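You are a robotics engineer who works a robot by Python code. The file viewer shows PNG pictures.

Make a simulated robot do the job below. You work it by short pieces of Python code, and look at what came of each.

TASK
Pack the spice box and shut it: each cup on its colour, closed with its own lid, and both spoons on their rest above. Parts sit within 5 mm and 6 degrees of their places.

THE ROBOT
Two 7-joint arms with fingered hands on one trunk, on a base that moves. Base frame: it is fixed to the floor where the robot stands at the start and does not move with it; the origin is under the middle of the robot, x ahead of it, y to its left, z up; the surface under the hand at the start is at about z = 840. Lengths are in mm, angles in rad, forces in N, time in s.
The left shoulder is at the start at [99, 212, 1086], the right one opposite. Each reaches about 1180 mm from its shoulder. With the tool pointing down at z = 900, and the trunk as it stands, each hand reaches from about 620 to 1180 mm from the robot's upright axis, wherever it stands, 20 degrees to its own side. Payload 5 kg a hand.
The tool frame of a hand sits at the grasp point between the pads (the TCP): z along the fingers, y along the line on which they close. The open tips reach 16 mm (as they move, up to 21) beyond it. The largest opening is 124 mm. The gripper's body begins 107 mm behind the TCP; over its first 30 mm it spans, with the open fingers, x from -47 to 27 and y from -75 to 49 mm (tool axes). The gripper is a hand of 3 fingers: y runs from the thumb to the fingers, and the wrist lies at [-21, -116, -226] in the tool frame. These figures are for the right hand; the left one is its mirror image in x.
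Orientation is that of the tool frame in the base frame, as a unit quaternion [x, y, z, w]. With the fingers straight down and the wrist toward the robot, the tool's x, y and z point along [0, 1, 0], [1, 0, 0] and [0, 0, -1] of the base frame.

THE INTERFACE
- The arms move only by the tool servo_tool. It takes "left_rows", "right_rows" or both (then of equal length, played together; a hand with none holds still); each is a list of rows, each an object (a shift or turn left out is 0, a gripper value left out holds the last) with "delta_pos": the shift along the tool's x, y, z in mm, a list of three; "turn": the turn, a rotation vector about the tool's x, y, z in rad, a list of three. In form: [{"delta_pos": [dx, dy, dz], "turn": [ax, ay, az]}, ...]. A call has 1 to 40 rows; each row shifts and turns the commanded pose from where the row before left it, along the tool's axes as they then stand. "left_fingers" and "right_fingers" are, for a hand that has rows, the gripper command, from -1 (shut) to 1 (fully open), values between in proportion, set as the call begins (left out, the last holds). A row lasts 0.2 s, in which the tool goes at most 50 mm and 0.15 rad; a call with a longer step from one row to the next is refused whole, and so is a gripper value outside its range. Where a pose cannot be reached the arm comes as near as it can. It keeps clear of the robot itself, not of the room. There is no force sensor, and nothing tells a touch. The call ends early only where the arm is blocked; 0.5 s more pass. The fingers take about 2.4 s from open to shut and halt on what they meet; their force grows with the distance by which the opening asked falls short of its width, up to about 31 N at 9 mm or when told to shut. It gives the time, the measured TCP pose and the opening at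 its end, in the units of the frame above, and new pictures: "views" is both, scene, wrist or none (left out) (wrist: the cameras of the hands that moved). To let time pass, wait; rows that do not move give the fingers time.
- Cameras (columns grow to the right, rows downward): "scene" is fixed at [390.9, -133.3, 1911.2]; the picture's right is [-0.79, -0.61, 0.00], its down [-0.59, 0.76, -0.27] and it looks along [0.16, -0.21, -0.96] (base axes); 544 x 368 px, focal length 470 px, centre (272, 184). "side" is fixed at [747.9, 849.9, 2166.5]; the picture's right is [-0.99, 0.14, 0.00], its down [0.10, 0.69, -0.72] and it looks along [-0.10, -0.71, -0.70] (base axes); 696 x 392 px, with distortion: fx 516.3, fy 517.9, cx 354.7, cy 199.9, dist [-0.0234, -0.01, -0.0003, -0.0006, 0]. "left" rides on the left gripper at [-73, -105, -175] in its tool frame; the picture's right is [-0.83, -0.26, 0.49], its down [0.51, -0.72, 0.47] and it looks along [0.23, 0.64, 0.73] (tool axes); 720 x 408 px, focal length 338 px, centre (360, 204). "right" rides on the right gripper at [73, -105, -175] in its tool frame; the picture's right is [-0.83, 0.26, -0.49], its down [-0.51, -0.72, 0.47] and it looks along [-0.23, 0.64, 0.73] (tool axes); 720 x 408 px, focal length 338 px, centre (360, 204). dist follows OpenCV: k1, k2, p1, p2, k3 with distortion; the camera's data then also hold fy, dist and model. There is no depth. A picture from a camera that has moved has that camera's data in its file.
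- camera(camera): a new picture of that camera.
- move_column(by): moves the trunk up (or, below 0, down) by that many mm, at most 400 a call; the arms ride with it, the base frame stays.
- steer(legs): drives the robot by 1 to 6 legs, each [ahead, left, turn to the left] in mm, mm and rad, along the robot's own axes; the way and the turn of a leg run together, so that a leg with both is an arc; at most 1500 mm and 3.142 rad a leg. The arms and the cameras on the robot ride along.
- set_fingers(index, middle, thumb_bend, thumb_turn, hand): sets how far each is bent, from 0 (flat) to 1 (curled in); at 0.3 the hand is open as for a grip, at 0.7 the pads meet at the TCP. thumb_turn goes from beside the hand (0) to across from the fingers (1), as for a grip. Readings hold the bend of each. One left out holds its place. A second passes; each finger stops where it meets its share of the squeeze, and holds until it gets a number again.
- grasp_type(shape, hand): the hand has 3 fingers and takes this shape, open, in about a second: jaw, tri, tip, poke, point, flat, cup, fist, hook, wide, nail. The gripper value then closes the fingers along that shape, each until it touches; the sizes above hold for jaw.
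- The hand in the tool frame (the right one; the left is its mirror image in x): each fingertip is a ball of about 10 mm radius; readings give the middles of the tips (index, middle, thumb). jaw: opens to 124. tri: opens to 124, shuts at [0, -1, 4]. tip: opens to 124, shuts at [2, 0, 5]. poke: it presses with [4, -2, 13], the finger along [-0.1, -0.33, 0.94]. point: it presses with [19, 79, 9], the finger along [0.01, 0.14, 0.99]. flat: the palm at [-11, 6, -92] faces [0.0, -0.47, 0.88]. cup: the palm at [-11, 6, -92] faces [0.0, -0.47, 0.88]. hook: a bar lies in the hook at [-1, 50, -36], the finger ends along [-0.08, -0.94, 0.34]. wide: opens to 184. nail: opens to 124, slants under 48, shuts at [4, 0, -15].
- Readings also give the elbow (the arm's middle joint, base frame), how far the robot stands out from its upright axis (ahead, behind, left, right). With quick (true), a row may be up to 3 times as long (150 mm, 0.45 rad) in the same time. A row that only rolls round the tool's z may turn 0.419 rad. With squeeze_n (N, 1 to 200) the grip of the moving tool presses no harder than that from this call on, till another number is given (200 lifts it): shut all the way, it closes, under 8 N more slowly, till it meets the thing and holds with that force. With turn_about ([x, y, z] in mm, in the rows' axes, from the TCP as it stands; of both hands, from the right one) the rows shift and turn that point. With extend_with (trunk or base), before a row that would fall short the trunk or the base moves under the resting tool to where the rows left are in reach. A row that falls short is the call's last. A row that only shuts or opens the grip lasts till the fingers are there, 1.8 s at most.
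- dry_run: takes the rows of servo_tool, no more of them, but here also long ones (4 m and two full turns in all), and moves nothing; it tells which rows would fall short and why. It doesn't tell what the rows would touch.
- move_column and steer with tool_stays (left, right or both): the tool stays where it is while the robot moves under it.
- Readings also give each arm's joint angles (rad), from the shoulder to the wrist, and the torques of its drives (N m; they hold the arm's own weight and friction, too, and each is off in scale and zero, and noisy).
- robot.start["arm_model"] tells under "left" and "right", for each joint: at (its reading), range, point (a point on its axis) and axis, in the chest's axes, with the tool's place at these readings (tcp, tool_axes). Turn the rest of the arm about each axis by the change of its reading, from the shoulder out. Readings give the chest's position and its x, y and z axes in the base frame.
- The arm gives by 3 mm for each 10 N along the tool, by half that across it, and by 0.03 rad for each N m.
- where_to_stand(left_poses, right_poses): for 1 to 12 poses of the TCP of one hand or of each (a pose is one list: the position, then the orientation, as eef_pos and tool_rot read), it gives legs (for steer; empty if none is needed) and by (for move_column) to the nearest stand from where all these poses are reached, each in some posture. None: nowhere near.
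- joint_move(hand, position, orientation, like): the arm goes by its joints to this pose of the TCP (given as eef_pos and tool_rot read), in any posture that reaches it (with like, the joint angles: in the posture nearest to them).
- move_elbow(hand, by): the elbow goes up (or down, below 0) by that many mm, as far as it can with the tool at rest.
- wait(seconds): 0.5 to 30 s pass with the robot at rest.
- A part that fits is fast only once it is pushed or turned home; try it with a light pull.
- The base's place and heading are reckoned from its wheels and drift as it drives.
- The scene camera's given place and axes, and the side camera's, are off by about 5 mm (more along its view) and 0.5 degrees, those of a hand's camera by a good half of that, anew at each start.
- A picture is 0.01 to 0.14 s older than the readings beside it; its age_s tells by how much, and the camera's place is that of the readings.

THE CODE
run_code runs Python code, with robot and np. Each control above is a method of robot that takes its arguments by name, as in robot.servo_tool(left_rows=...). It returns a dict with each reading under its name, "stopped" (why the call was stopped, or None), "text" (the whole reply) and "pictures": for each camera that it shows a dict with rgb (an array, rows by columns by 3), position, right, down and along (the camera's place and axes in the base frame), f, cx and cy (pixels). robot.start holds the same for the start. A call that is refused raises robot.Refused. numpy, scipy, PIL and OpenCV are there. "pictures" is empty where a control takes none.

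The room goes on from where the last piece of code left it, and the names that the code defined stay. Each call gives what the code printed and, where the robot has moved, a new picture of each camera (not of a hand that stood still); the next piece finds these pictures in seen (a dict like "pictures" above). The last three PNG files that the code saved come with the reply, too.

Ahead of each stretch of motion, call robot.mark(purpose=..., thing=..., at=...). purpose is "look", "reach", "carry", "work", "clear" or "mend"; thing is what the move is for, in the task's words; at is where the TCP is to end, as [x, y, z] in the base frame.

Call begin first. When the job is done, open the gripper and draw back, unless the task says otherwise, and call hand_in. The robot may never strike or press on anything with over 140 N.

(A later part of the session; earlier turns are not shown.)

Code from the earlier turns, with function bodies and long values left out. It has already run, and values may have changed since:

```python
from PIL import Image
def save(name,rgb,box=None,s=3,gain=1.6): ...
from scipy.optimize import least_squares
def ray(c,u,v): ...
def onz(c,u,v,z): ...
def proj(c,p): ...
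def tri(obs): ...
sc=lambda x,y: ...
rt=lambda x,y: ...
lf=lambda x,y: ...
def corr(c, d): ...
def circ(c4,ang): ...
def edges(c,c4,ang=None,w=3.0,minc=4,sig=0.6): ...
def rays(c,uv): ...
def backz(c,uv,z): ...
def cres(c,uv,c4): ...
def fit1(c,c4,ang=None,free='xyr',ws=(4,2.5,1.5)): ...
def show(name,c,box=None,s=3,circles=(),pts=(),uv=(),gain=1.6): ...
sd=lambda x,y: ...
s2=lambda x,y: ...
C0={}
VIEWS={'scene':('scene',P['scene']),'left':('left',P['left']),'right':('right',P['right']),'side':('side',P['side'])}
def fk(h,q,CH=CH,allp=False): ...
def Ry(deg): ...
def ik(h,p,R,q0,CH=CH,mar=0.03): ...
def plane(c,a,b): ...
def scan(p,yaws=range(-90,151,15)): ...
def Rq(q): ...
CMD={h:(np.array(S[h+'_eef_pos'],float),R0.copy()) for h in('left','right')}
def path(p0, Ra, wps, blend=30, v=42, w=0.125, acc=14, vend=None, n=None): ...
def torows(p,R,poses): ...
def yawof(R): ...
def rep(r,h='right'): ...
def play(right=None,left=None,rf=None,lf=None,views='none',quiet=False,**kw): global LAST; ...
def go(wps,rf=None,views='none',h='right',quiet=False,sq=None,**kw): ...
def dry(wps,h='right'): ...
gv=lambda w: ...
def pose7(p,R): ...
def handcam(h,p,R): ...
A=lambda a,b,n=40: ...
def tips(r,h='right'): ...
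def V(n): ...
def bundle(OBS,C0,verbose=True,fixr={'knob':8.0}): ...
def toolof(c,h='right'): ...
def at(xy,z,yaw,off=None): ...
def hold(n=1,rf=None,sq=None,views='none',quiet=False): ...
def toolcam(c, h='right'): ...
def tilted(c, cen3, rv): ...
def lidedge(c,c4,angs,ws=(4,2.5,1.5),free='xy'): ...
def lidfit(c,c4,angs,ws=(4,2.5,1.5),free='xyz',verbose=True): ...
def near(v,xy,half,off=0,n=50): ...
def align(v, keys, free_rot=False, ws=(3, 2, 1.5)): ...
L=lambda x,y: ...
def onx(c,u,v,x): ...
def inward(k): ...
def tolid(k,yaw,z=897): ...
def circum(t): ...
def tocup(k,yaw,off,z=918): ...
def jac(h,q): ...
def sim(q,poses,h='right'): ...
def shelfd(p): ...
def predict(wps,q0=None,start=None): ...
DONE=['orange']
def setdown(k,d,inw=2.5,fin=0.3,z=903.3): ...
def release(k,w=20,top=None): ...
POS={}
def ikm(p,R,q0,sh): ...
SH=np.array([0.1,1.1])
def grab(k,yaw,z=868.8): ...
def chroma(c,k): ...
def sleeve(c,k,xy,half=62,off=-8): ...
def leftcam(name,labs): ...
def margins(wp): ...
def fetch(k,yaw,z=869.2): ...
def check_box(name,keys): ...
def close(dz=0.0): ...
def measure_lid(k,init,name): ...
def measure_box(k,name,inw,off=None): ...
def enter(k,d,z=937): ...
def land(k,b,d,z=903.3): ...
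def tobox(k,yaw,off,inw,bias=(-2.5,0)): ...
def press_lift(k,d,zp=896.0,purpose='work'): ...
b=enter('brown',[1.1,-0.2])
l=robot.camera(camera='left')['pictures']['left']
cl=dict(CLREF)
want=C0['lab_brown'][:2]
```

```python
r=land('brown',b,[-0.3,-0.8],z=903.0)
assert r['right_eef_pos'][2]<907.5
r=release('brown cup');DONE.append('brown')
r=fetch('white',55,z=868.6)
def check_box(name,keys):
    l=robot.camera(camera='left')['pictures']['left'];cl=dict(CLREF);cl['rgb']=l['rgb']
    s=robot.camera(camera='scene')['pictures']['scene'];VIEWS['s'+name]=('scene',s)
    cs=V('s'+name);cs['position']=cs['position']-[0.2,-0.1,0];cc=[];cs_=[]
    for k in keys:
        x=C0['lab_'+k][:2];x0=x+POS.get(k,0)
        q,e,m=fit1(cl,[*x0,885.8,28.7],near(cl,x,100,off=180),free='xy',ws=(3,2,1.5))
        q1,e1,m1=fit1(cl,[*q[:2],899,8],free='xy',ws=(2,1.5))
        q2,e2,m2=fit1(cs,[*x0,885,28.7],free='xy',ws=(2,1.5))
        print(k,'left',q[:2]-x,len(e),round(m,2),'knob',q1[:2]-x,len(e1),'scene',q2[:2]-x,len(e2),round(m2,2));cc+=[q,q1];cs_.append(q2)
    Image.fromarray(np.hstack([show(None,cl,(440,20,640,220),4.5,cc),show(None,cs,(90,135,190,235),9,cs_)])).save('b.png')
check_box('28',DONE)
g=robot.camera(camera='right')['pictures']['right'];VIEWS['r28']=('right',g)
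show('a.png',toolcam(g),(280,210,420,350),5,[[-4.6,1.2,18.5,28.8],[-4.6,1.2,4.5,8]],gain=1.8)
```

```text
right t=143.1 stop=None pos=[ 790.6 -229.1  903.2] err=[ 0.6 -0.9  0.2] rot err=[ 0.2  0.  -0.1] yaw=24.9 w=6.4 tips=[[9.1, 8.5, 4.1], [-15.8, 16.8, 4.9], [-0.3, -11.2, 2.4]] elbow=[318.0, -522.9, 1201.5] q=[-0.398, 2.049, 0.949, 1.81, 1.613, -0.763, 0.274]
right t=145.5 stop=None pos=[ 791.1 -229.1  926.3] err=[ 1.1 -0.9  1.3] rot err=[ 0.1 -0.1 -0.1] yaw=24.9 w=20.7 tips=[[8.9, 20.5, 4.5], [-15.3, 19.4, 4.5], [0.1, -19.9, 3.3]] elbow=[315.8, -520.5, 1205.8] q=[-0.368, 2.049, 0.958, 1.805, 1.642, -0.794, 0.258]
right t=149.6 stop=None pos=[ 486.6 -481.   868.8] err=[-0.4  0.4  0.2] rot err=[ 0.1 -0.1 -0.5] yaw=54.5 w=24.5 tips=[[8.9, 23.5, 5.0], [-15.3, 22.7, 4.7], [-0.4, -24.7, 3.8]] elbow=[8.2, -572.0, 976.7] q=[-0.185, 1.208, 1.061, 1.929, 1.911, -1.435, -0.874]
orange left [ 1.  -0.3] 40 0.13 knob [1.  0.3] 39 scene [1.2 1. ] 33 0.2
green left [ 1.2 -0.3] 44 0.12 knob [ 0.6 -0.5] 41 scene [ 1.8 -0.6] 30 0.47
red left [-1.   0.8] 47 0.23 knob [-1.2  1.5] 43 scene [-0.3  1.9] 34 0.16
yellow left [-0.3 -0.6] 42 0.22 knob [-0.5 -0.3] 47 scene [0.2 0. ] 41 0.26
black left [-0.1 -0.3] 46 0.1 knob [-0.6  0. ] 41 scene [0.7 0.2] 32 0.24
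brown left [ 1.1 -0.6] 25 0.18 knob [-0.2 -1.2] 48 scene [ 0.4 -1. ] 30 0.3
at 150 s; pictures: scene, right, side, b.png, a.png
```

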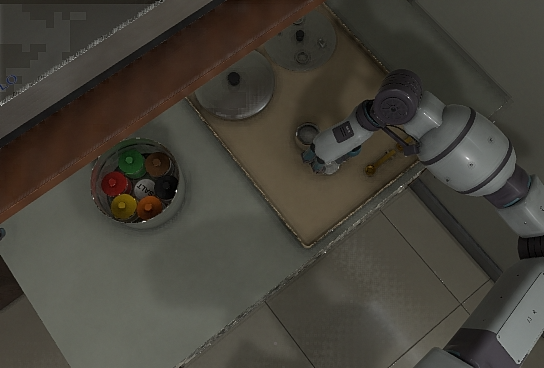

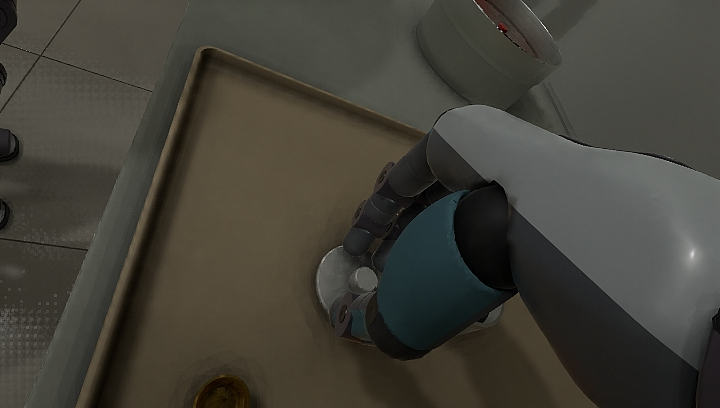

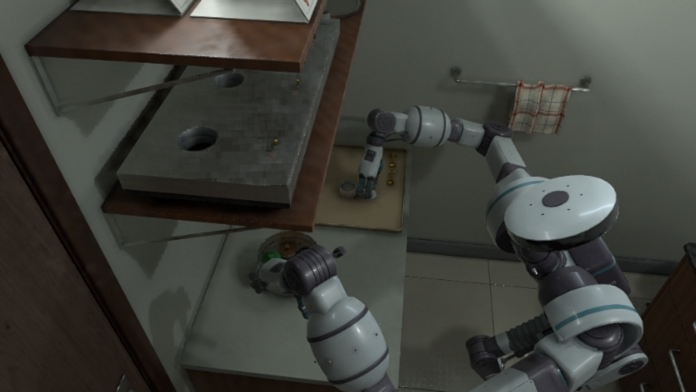

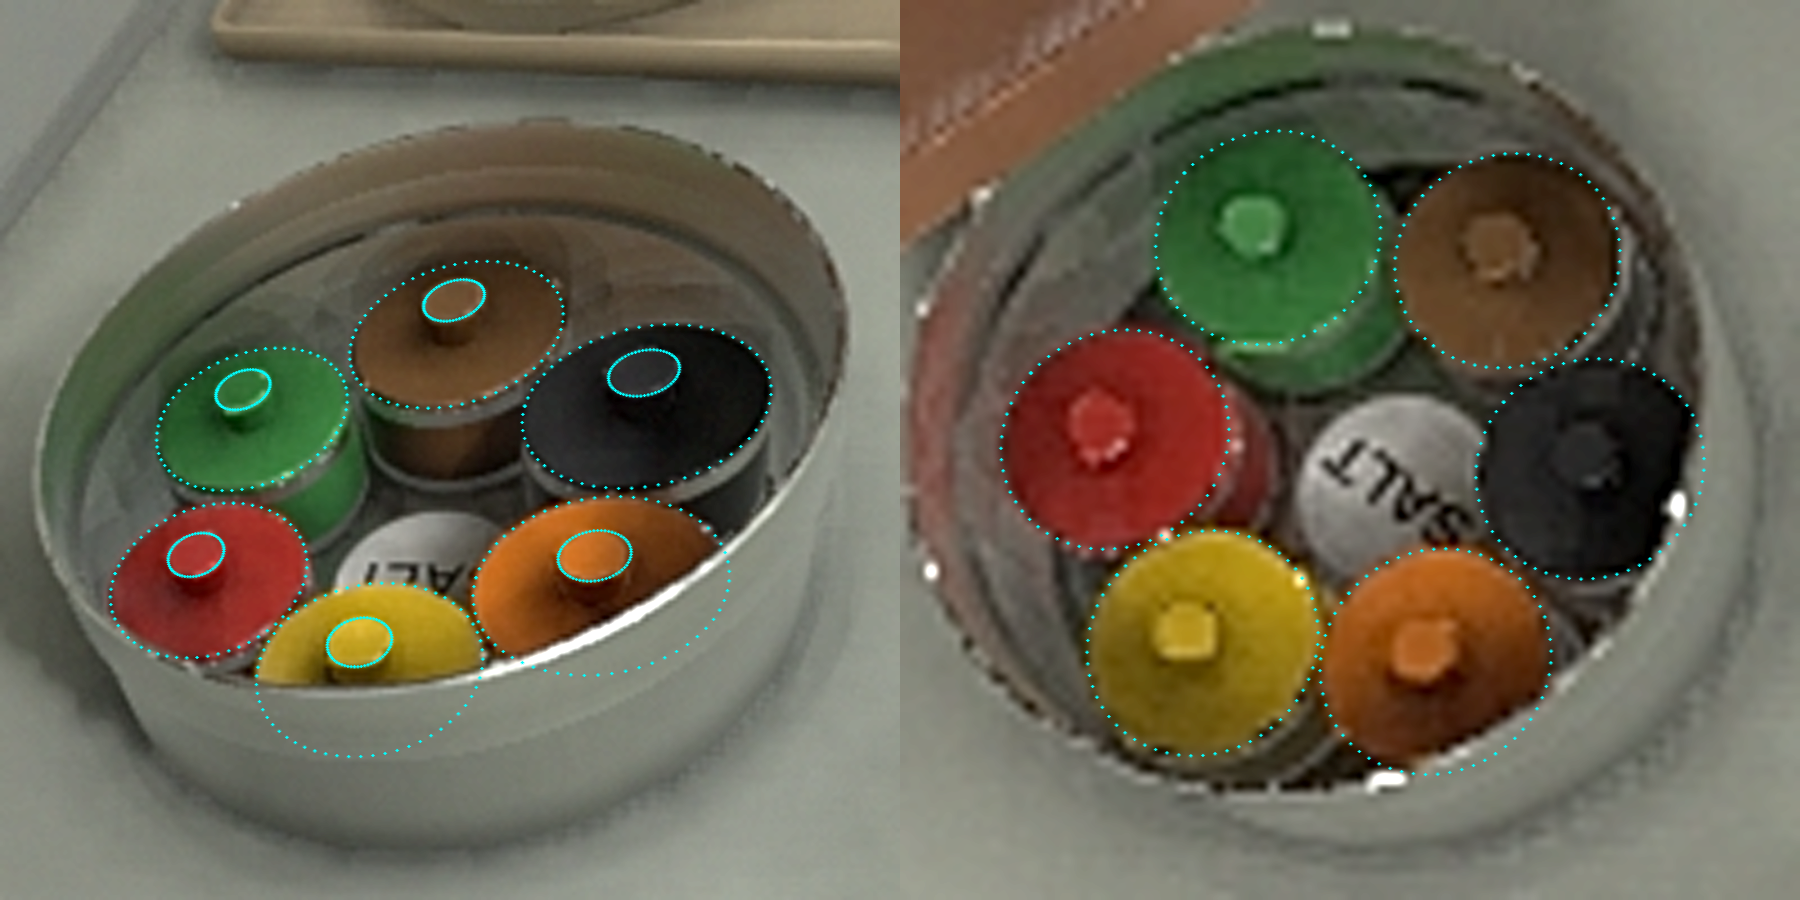

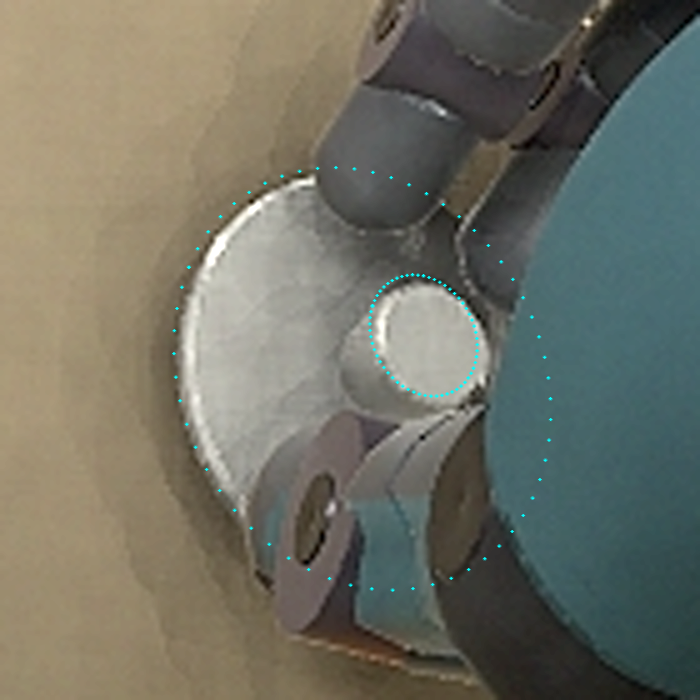

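```python
off=close()
assert 15.3<off[2]<18
r=tocup('white',55,off+[-0.5,-.7,0])
d=measure_lid('white',off,'r29')
```

```text
right t=150.9 stop=None pos=[ 486.7 -481.   868.9] err=[-0.3  0.4  0.3] rot err=[ 0.   0.  -0.4] yaw=54.6 w=5.8 tips=[[8.1, 7.9, 4.6], [-15.7, 14.8, 4.6], [0.3, -14.3, 3.6]] elbow=[9.6, -571.9, 977.9] q=[-0.185, 1.21, 1.061, 1.929, 1.911, -1.435, -0.873]
tips [-6.9  0.7 16.6]
right t=152.9 stop=None pos=[ 560.2 -498.8  918.6] err=[ 1.3 -0.1  0.6] rot err=[-0.1  0.1 -0.3] yaw=54.7 w=3.4 tips=[[7.7, 5.9, 4.1], [-15.7, 14.8, 4.6], [0.2, -12.2, 3.9]] elbow=[80.3, -589.9, 1039.0] q=[-0.131, 1.407, 1.002, 1.752, 1.995, -1.41, -0.887]
level fit [-7.9  0.4 18.7 28.8] 73 0.22 | tilt fit [-7.8  0.6 19.4] [0.8 1.5] sd [0.1 0.1 0.3 0.4 0.5]
sleeve white 877.7 [-1.4 -0.7] 50 0.17
sleeve white 851.8 [-1.6 -0.5] 42 0.11
tool [-1.  -0.1  0.7] lid world [ 564.5 -502.9  900. ] d [-1.  -0.6] tips [-7.4  1.5 15.7]
at 153 s; pictures: scene, right, side, a.png
```

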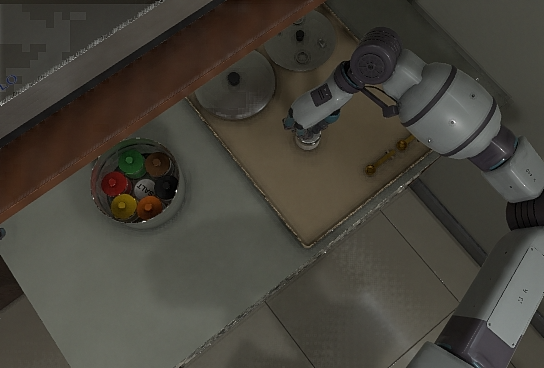

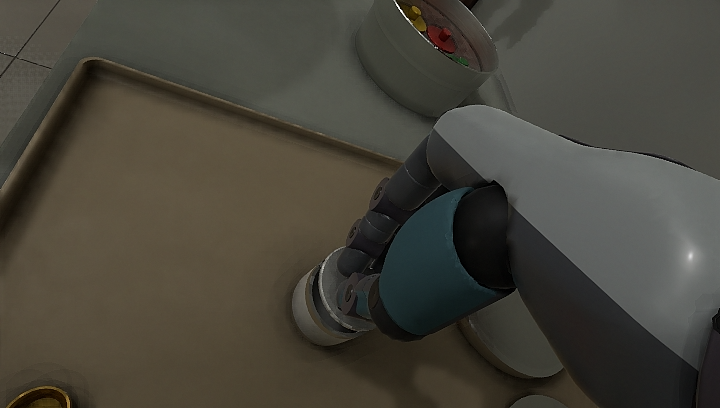

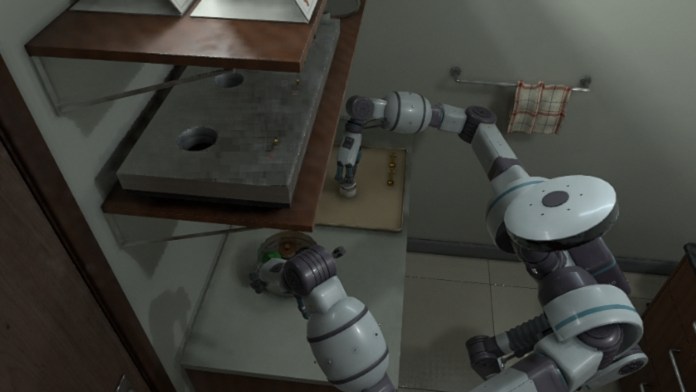

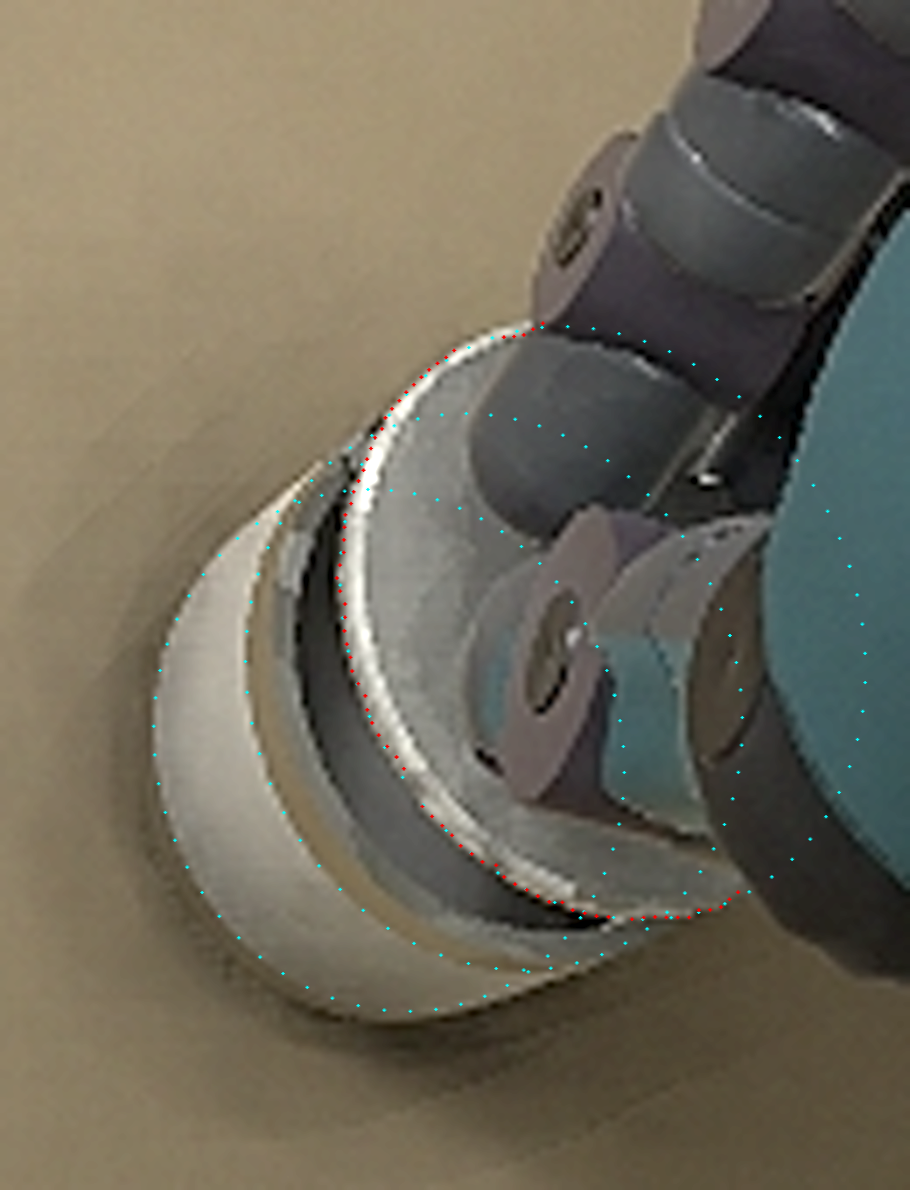

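```python
res=press_lift('white',[-1.2,-0.6],zp=894.2)
```

```text
right t=154.9 stop=None pos=[ 558.8 -499.3  903. ] err=[ 1.1 -0.   8.8] rot err=[-0.4 -0.1 -0.4] yaw=54.6 w=4.6 tips=[[7.7, 5.9, 4.1], [-15.7, 14.8, 4.6], [0.0, -12.3, 3.0]] elbow=[76.0, -590.0, 1039.8] q=[-0.202, 1.401, 1.033, 1.759, 1.993, -1.374, -0.904]
pressed at 902.7098722146009
right t=156.1 stop=None pos=[ 557.5 -496.8  916.1] err=[-0.2  2.5  0.1] rot err=[ 0.1 -0.1 -0.3] yaw=54.7 w=2.8 tips=[[9.3, 4.5, 4.1], [-15.9, 15.7, 5.8], [0.9, -10.4, 3.3]] elbow=[74.9, -591.6, 1039.6] q=[-0.183, 1.403, 1.045, 1.759, 1.998, -1.4, -0.89]
tips [-6.3  3.5 15.6]
26 [-7.3  1.  26.  28.5] 46 0.22
52 [-6.7  0.2 52.  28.5] 44 0.14
at 156 s; pictures: scene, side, a.png
```

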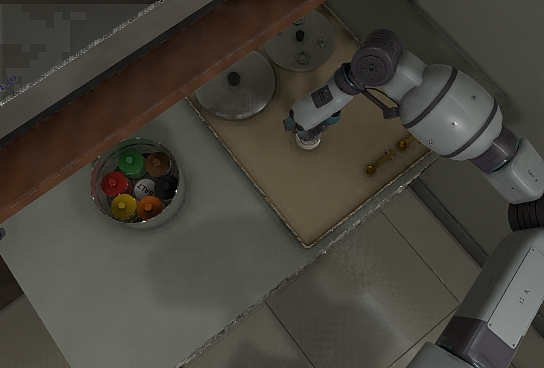

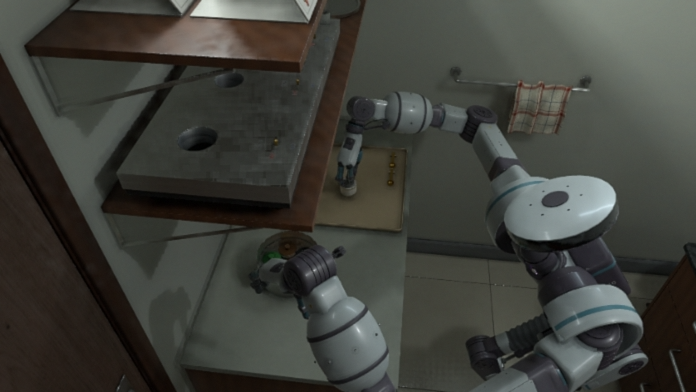

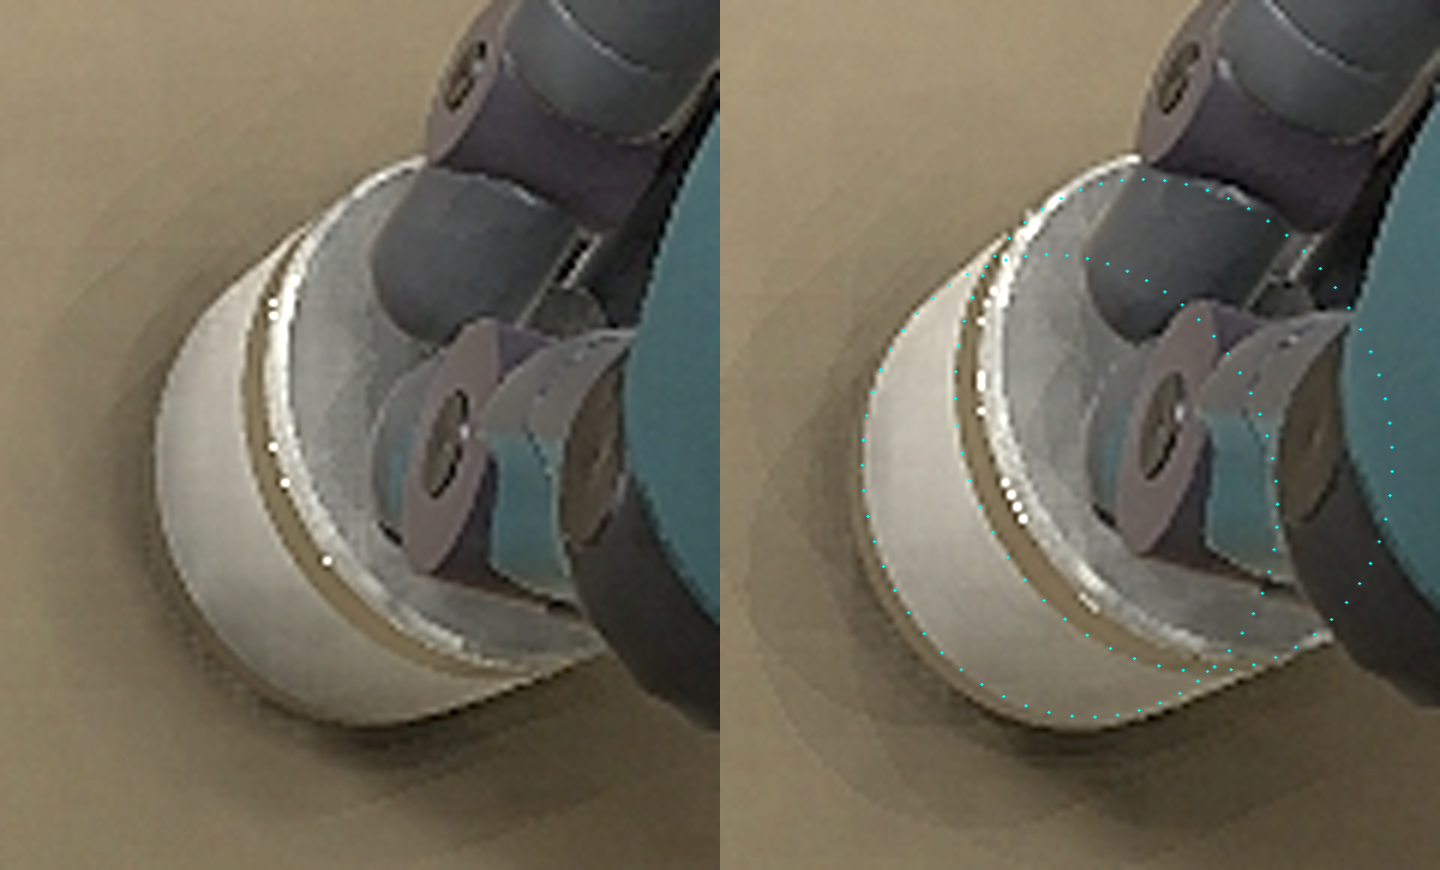

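```python
r=tobox('white',50,np.array([-6.5,1.8]),0,bias=(-1.3,0.2))
measure_box('white','30',0)
```

```text
right t=159.9 stop=None pos=[ 790.1 -170.  1000.7] err=[ 1.4 -0.5  0.7] rot err=[0.3 0.  0.1] yaw=50.1 w=3.3 tips=[[8.0, 4.4, 3.9], [-17.1, 16.0, 6.0], [0.2, -11.7, 3.5]] elbow=[347.5, -491.3, 1238.4] q=[-0.335, 2.157, 1.026, 1.679, 2.101, -0.901, -0.356]
knob orange [ 0.4 -0.2] 48; knob green [ 1.3 -0.2] 33; knob red [-0.8  1. ] 42; 
left cam: cup-want 26 [ 3.3 -0.8] 44 0.13
left cam: cup-want 52 [ 1.9 -0.8] 42 0.1
in hand 26 [-8.   0.7] 47 0.19
in hand 52 [-7.6 -0.1] 49 0.22
r30 offsets [[-3.1, -1.0]]
right cam: cup-want [ 1.3 -0.8] tool-cmd [-0.5 -0.   1.8] tips [-8.2  2.3 16.3]
at 160 s; pictures: scene, right, side, a.png
```

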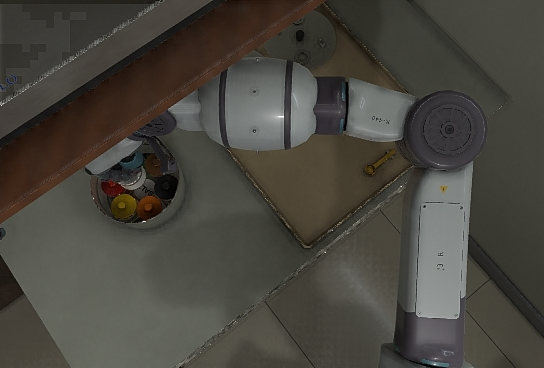

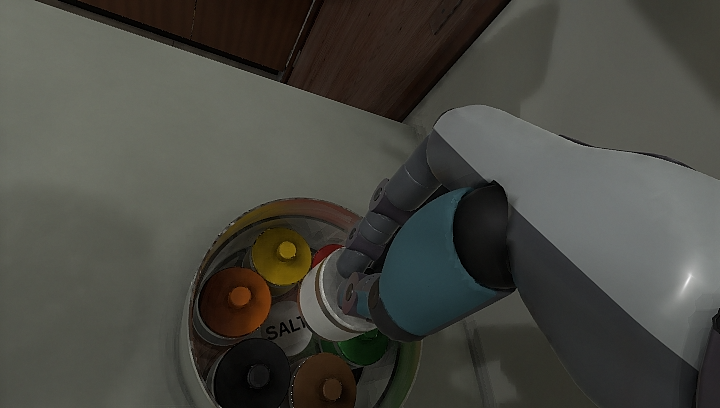

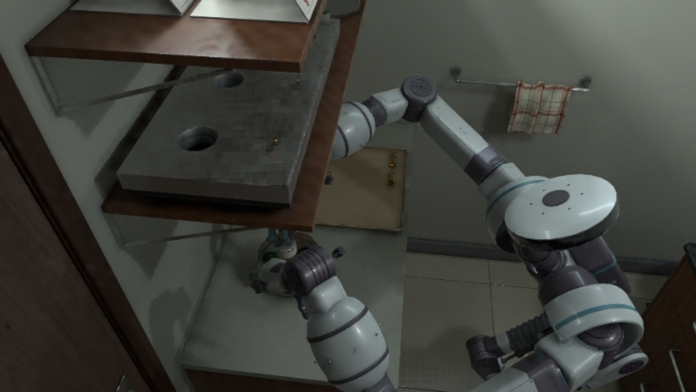

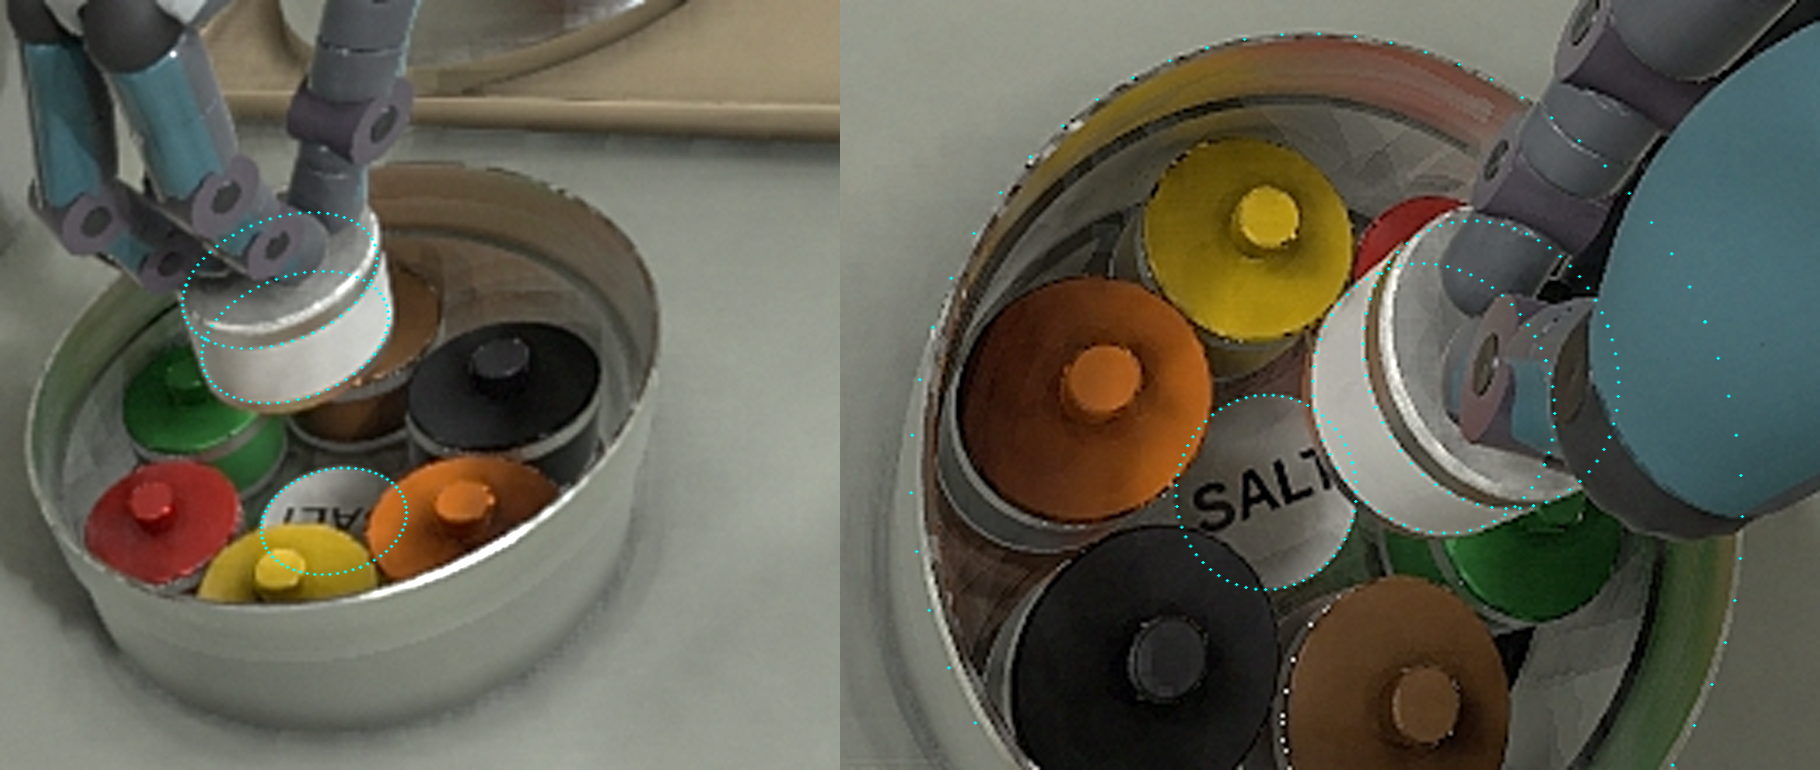

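```python
b=enter('white',[-1.7,0.5])
l=robot.camera(camera='left')['pictures']['left'];cl=dict(CLREF);cl['rgb']=l['rgb']
want=C0['lab_white'][:2]
for z in(26,52):
    q,e,m=fit1(cl,[*want,937.8-z,28.5],near(cl,want,55),free='xy',ws=(3,2,1.5));print(q[:2]-want,len(e),m)
show('a.png',cl,(440,20,660,220),5,[[*want,937.8-26,28.5]])
```

```text
right t=161.6 stop=None pos=[ 787.3 -169.3  936.3] err=[ 0.3 -0.3 -0.7] rot err=[ 0.1  0.1 -0.4] yaw=49.6 w=3.3 tips=[[8.0, 4.4, 3.9], [-16.5, 14.9, 6.2], [0.2, -11.7, 3.5]] elbow=[350.5, -496.7, 1219.2] q=[-0.394, 2.143, 0.981, 1.723, 2.047, -0.798, -0.344]
[ 1.  -4.2] 50 0.1068100589352321
[-0.4  2.9] 36 0.4398293639241382
at 162 s; pictures: scene, right, side, a.png
```

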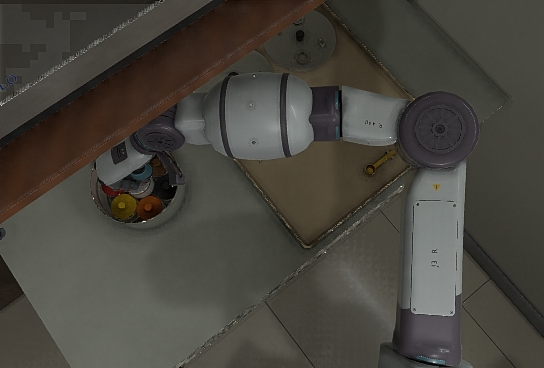

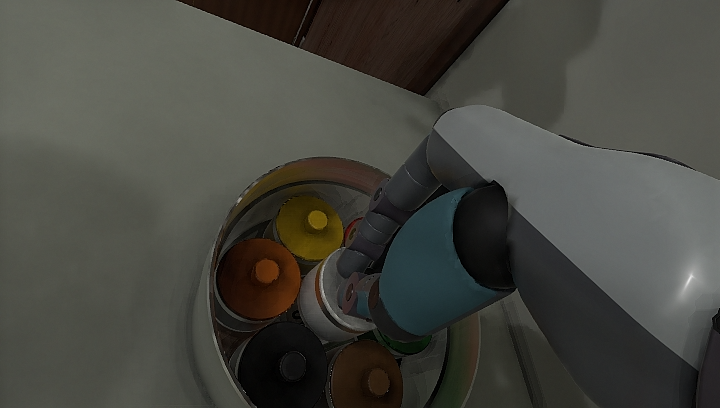

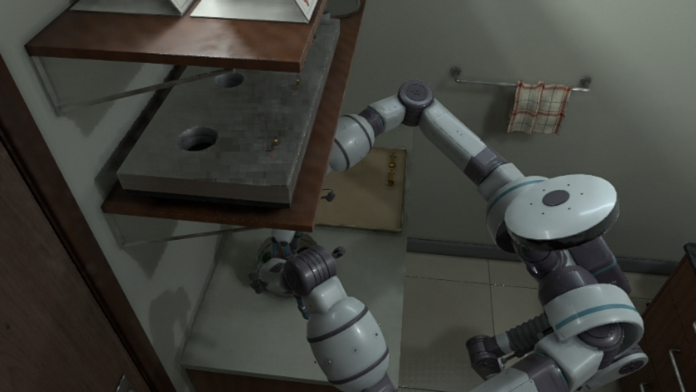

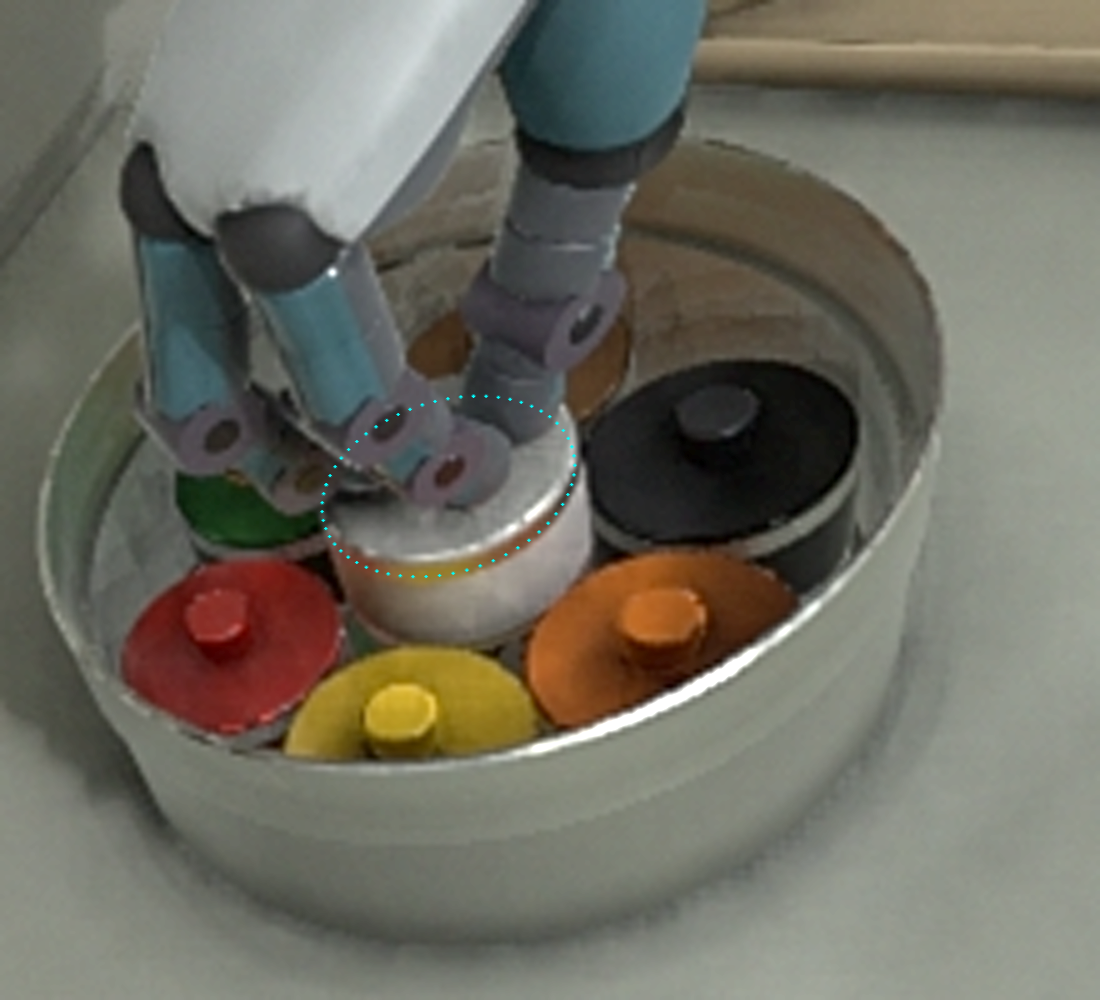

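```python
r=land('white',b,[0,0],z=903.0)
assert r['right_eef_pos'][2]<907.5
r=release('white cup');DONE.append('white')
ims=[show(None,V('s28'),(255,0,345,80),10,gain=2)]
Image.fromarray(ims[0]).save('a.png')
show('b.png',V('r25'),(320,120,440,240),8,gain=2.2)
show('c.png',V('r1'),(490,320,600,408),9,gain=2.2)
```

```text
right t=163.1 stop=None pos=[ 788.1 -169.1  904.2] err=[ 1.1 -0.1  1.2] rot err=[ 0.3  0.  -0.4] yaw=49.6 w=1.9 tips=[[8.2, 5.4, 2.8], [-16.8, 16.5, 6.2], [-0.5, -12.1, 3.6]] elbow=[356.2, -500.3, 1209.8] q=[-0.429, 2.14, 0.962, 1.733, 2.028, -0.745, -0.351]
right t=165.6 stop=None pos=[ 786.8 -169.3  926.4] err=[-0.2 -0.3  1.4] rot err=[ 0.2 -0.1 -0.4] yaw=49.6 w=20.0 tips=[[7.7, 18.8, 5.0], [-16.1, 19.8, 5.1], [0.3, -21.2, 3.2]] elbow=[354.7, -500.6, 1217.1] q=[-0.401, 2.14, 0.97, 1.728, 2.042, -0.778, -0.347]
at 166 s; pictures: scene, right, side, a.png, b.png, c.png
```

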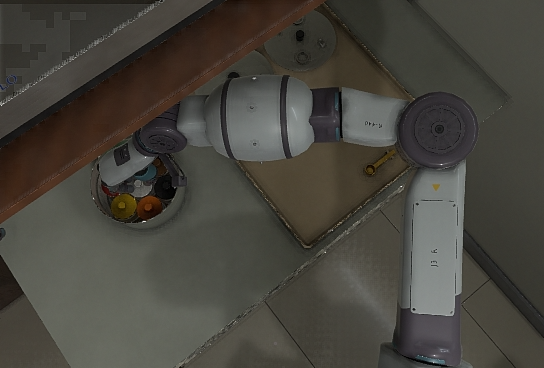

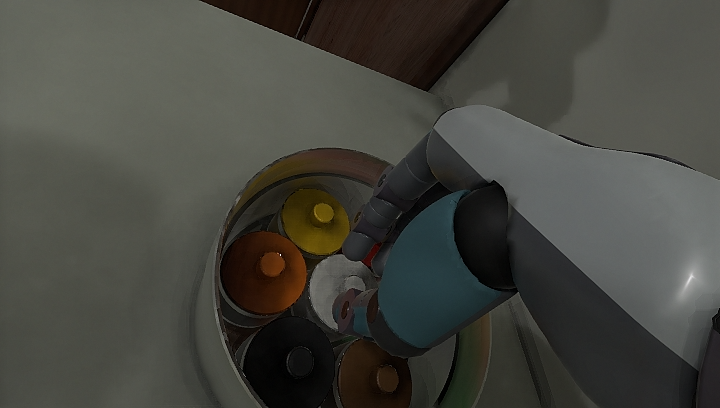

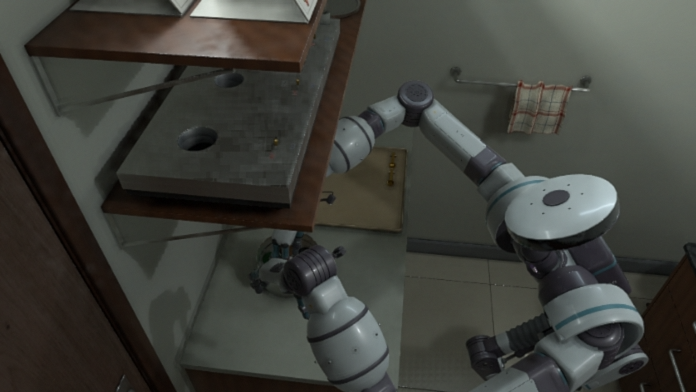

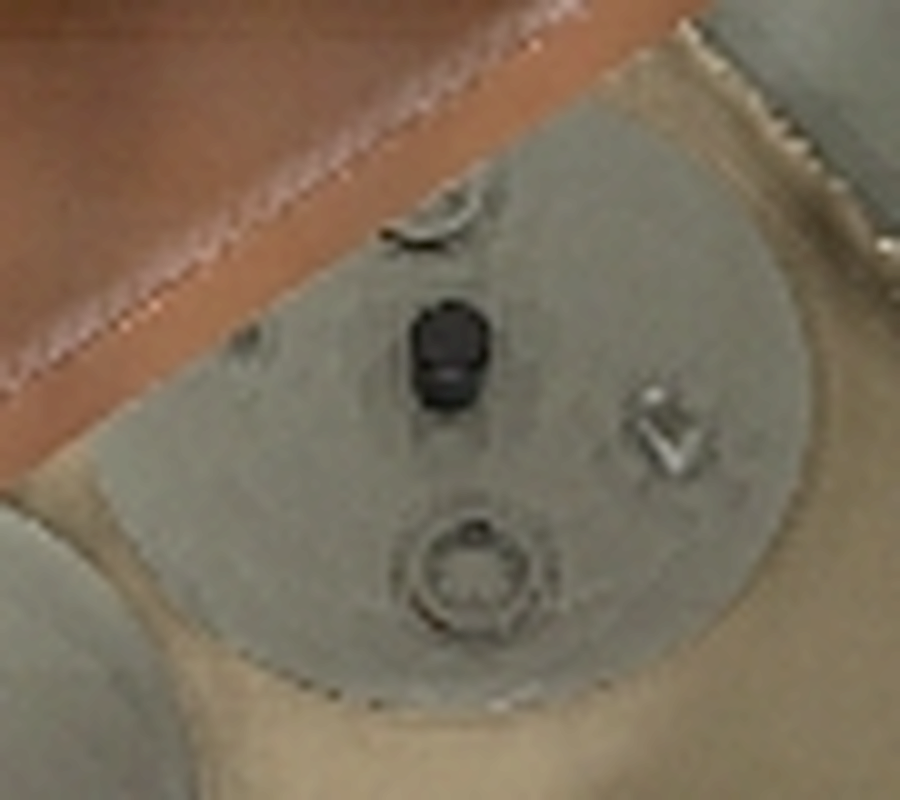

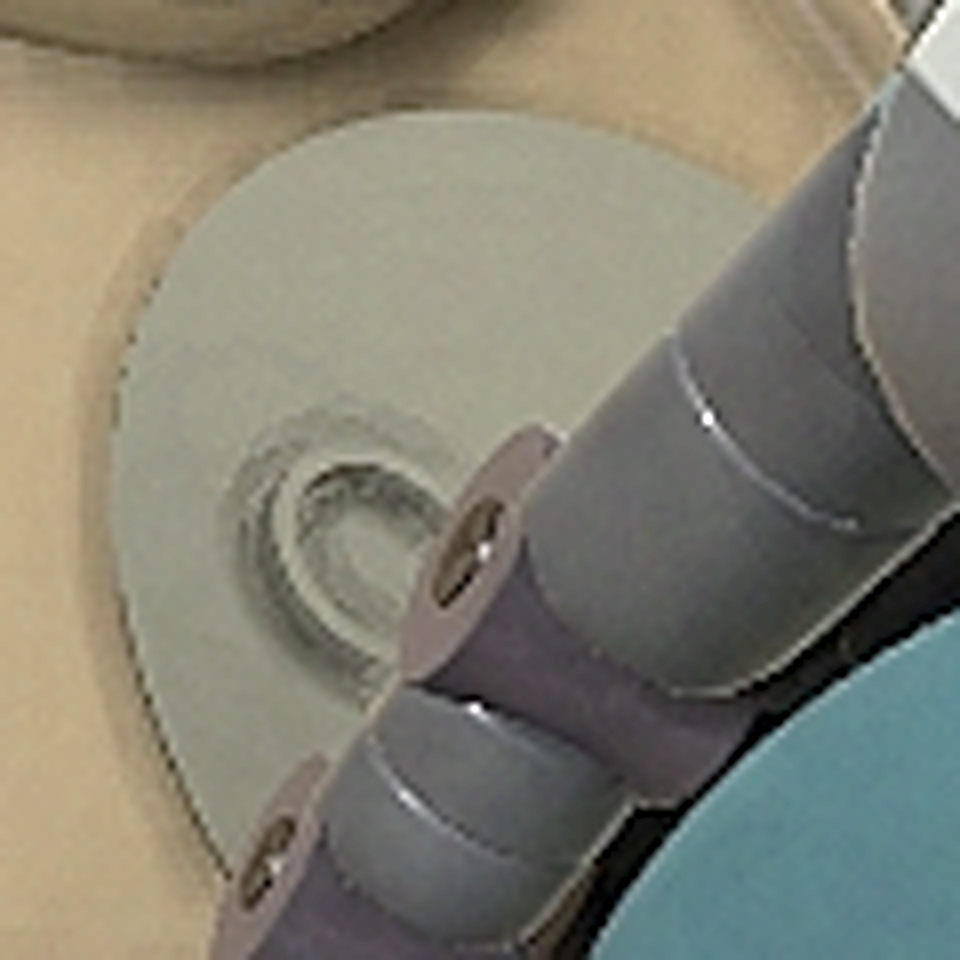

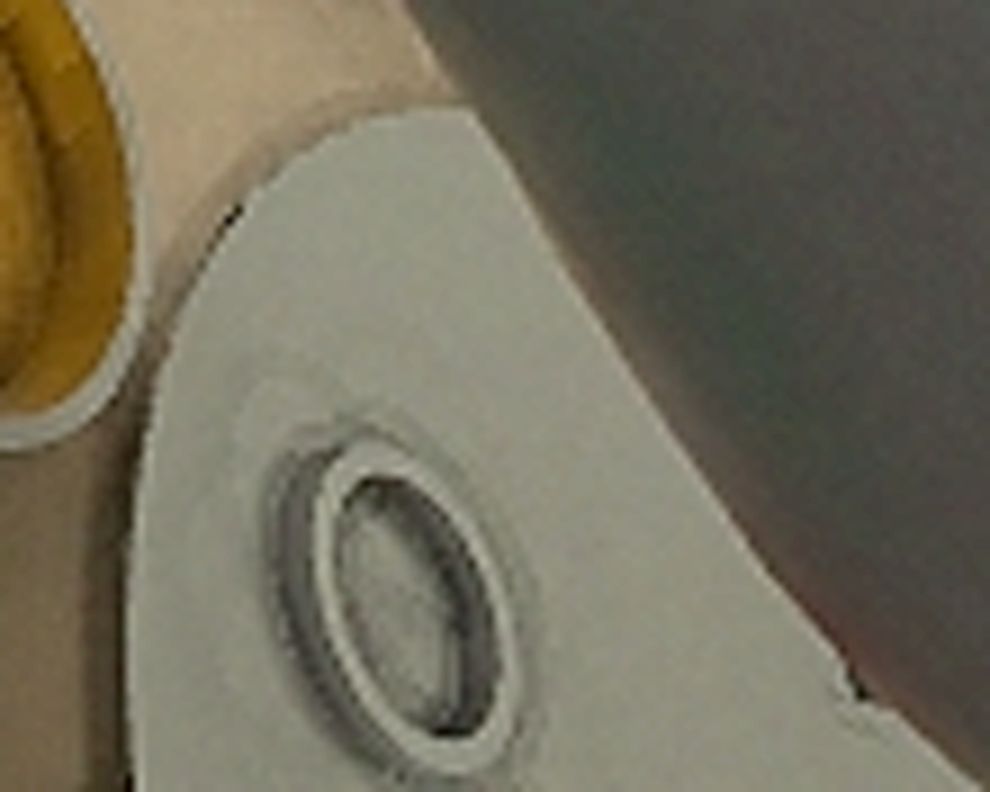

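```python
def shifted(v,d):
    c=V(v);c['position']=c['position']+[d[0],d[1],0];return c
cS=V('s28');c25=shifted('r25',[2.35,-0.6]);c1=shifted('r1',SH);cR=shifted('right',SH);c19=shifted('r19',[2.3,-0.4]);c22=shifted('r22',[1.5,-0.9]);c14=shifted('r14',[2.3,0])
s_=lambda x,y:(cS,255+x/10,y/10)
print('ring',*tri([s_(477,577),(c1,490+418/9,320+607/9),(cR,1128/3,643/3)]))
for z in(846,848,850):
    print(z,onz(*s_(448,380),z),[np.linalg.norm(onz(*s_(x,y),z)[:2]-onz(*s_(448,380),z)[:2]).round(1) for x,y in[(100,470),(500,707),(812,380),(620,112)]])
def multi(cs,c4,angs=None,free='xyzr',ws=(3,2,1.5)):
    c4=np.array(c4,float);idx=['xyzr'.index(k) for k in free]
    for w in ws:
        es=[edges(c,c4,np.linspace(0,2*np.pi,90,endpoint=False) if angs is None else angs(c),w) for c in cs]
        def f(x):
            q=c4.copy();q[idx]=x;return np.concatenate([cres(c,e,q) for c,e in zip(cs,es) if len(e)])
        r=least_squares(f,c4[idx],loss='cauchy',f_scale=0.35);c4[idx]=r.x
    print(c4,[(int((abs(cres(c,e,c4))<.7).sum()),len(e)) for c,e in zip(cs,es) if len(e)])
    return c4
x=onz(*s_(448,380),848)
REST=multi([cS,c25,c1,cR],[x[0],x[1],848,95])
print('knob top',onz(*s_(450,335),868),onz(*s_(450,335),872))
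print('bigknob',*tri([(c19,338,95),(c22,322,49),(c25,323,38),(c14,366,42),(cS,234,77.6)]))
Image.fromarray(np.hstack([show(None,cS,(255,0,345,80),8,[REST],gain=2),show(None,c25,(320,120,440,226),6.04,[REST],gain=2)[:640]])).save('a.png')
show('b.png',c19,(220,20,440,210),6,gain=2.2)
```

```text
ring [ 703.6 -672.4  851.7] [array([-0.1, -0.3]), array([-0.2, -1. ]), array([0.1, 0.5])]
846 [ 744.  -716.2  846. ] [np.float64(93.1), np.float64(94.2), np.float64(93.6), np.float64(91.9)]
848 [ 743.4 -715.1  848. ] [np.float64(92.9), np.float64(94.0), np.float64(93.4), np.float64(91.7)]
850 [ 742.7 -714.   850. ] [np.float64(92.8), np.float64(93.8), np.float64(93.2), np.float64(91.5)]
[ 743.3 -714.5  846.7   93. ] [(34, 52), (38, 43), (10, 19), (38, 48)]
knob top [ 743.9 -714.8  868. ] [ 742.5 -712.6  872. ]
bigknob [ 796.1 -512.5  877.8] [array([ 0.3, -0.3]), array([0.1, 2.1]), array([0.6, 0.8]), array([ 0.9, -2. ]), array([-0.1,  0.7])]
at 166 s; pictures: a.png, b.png
```

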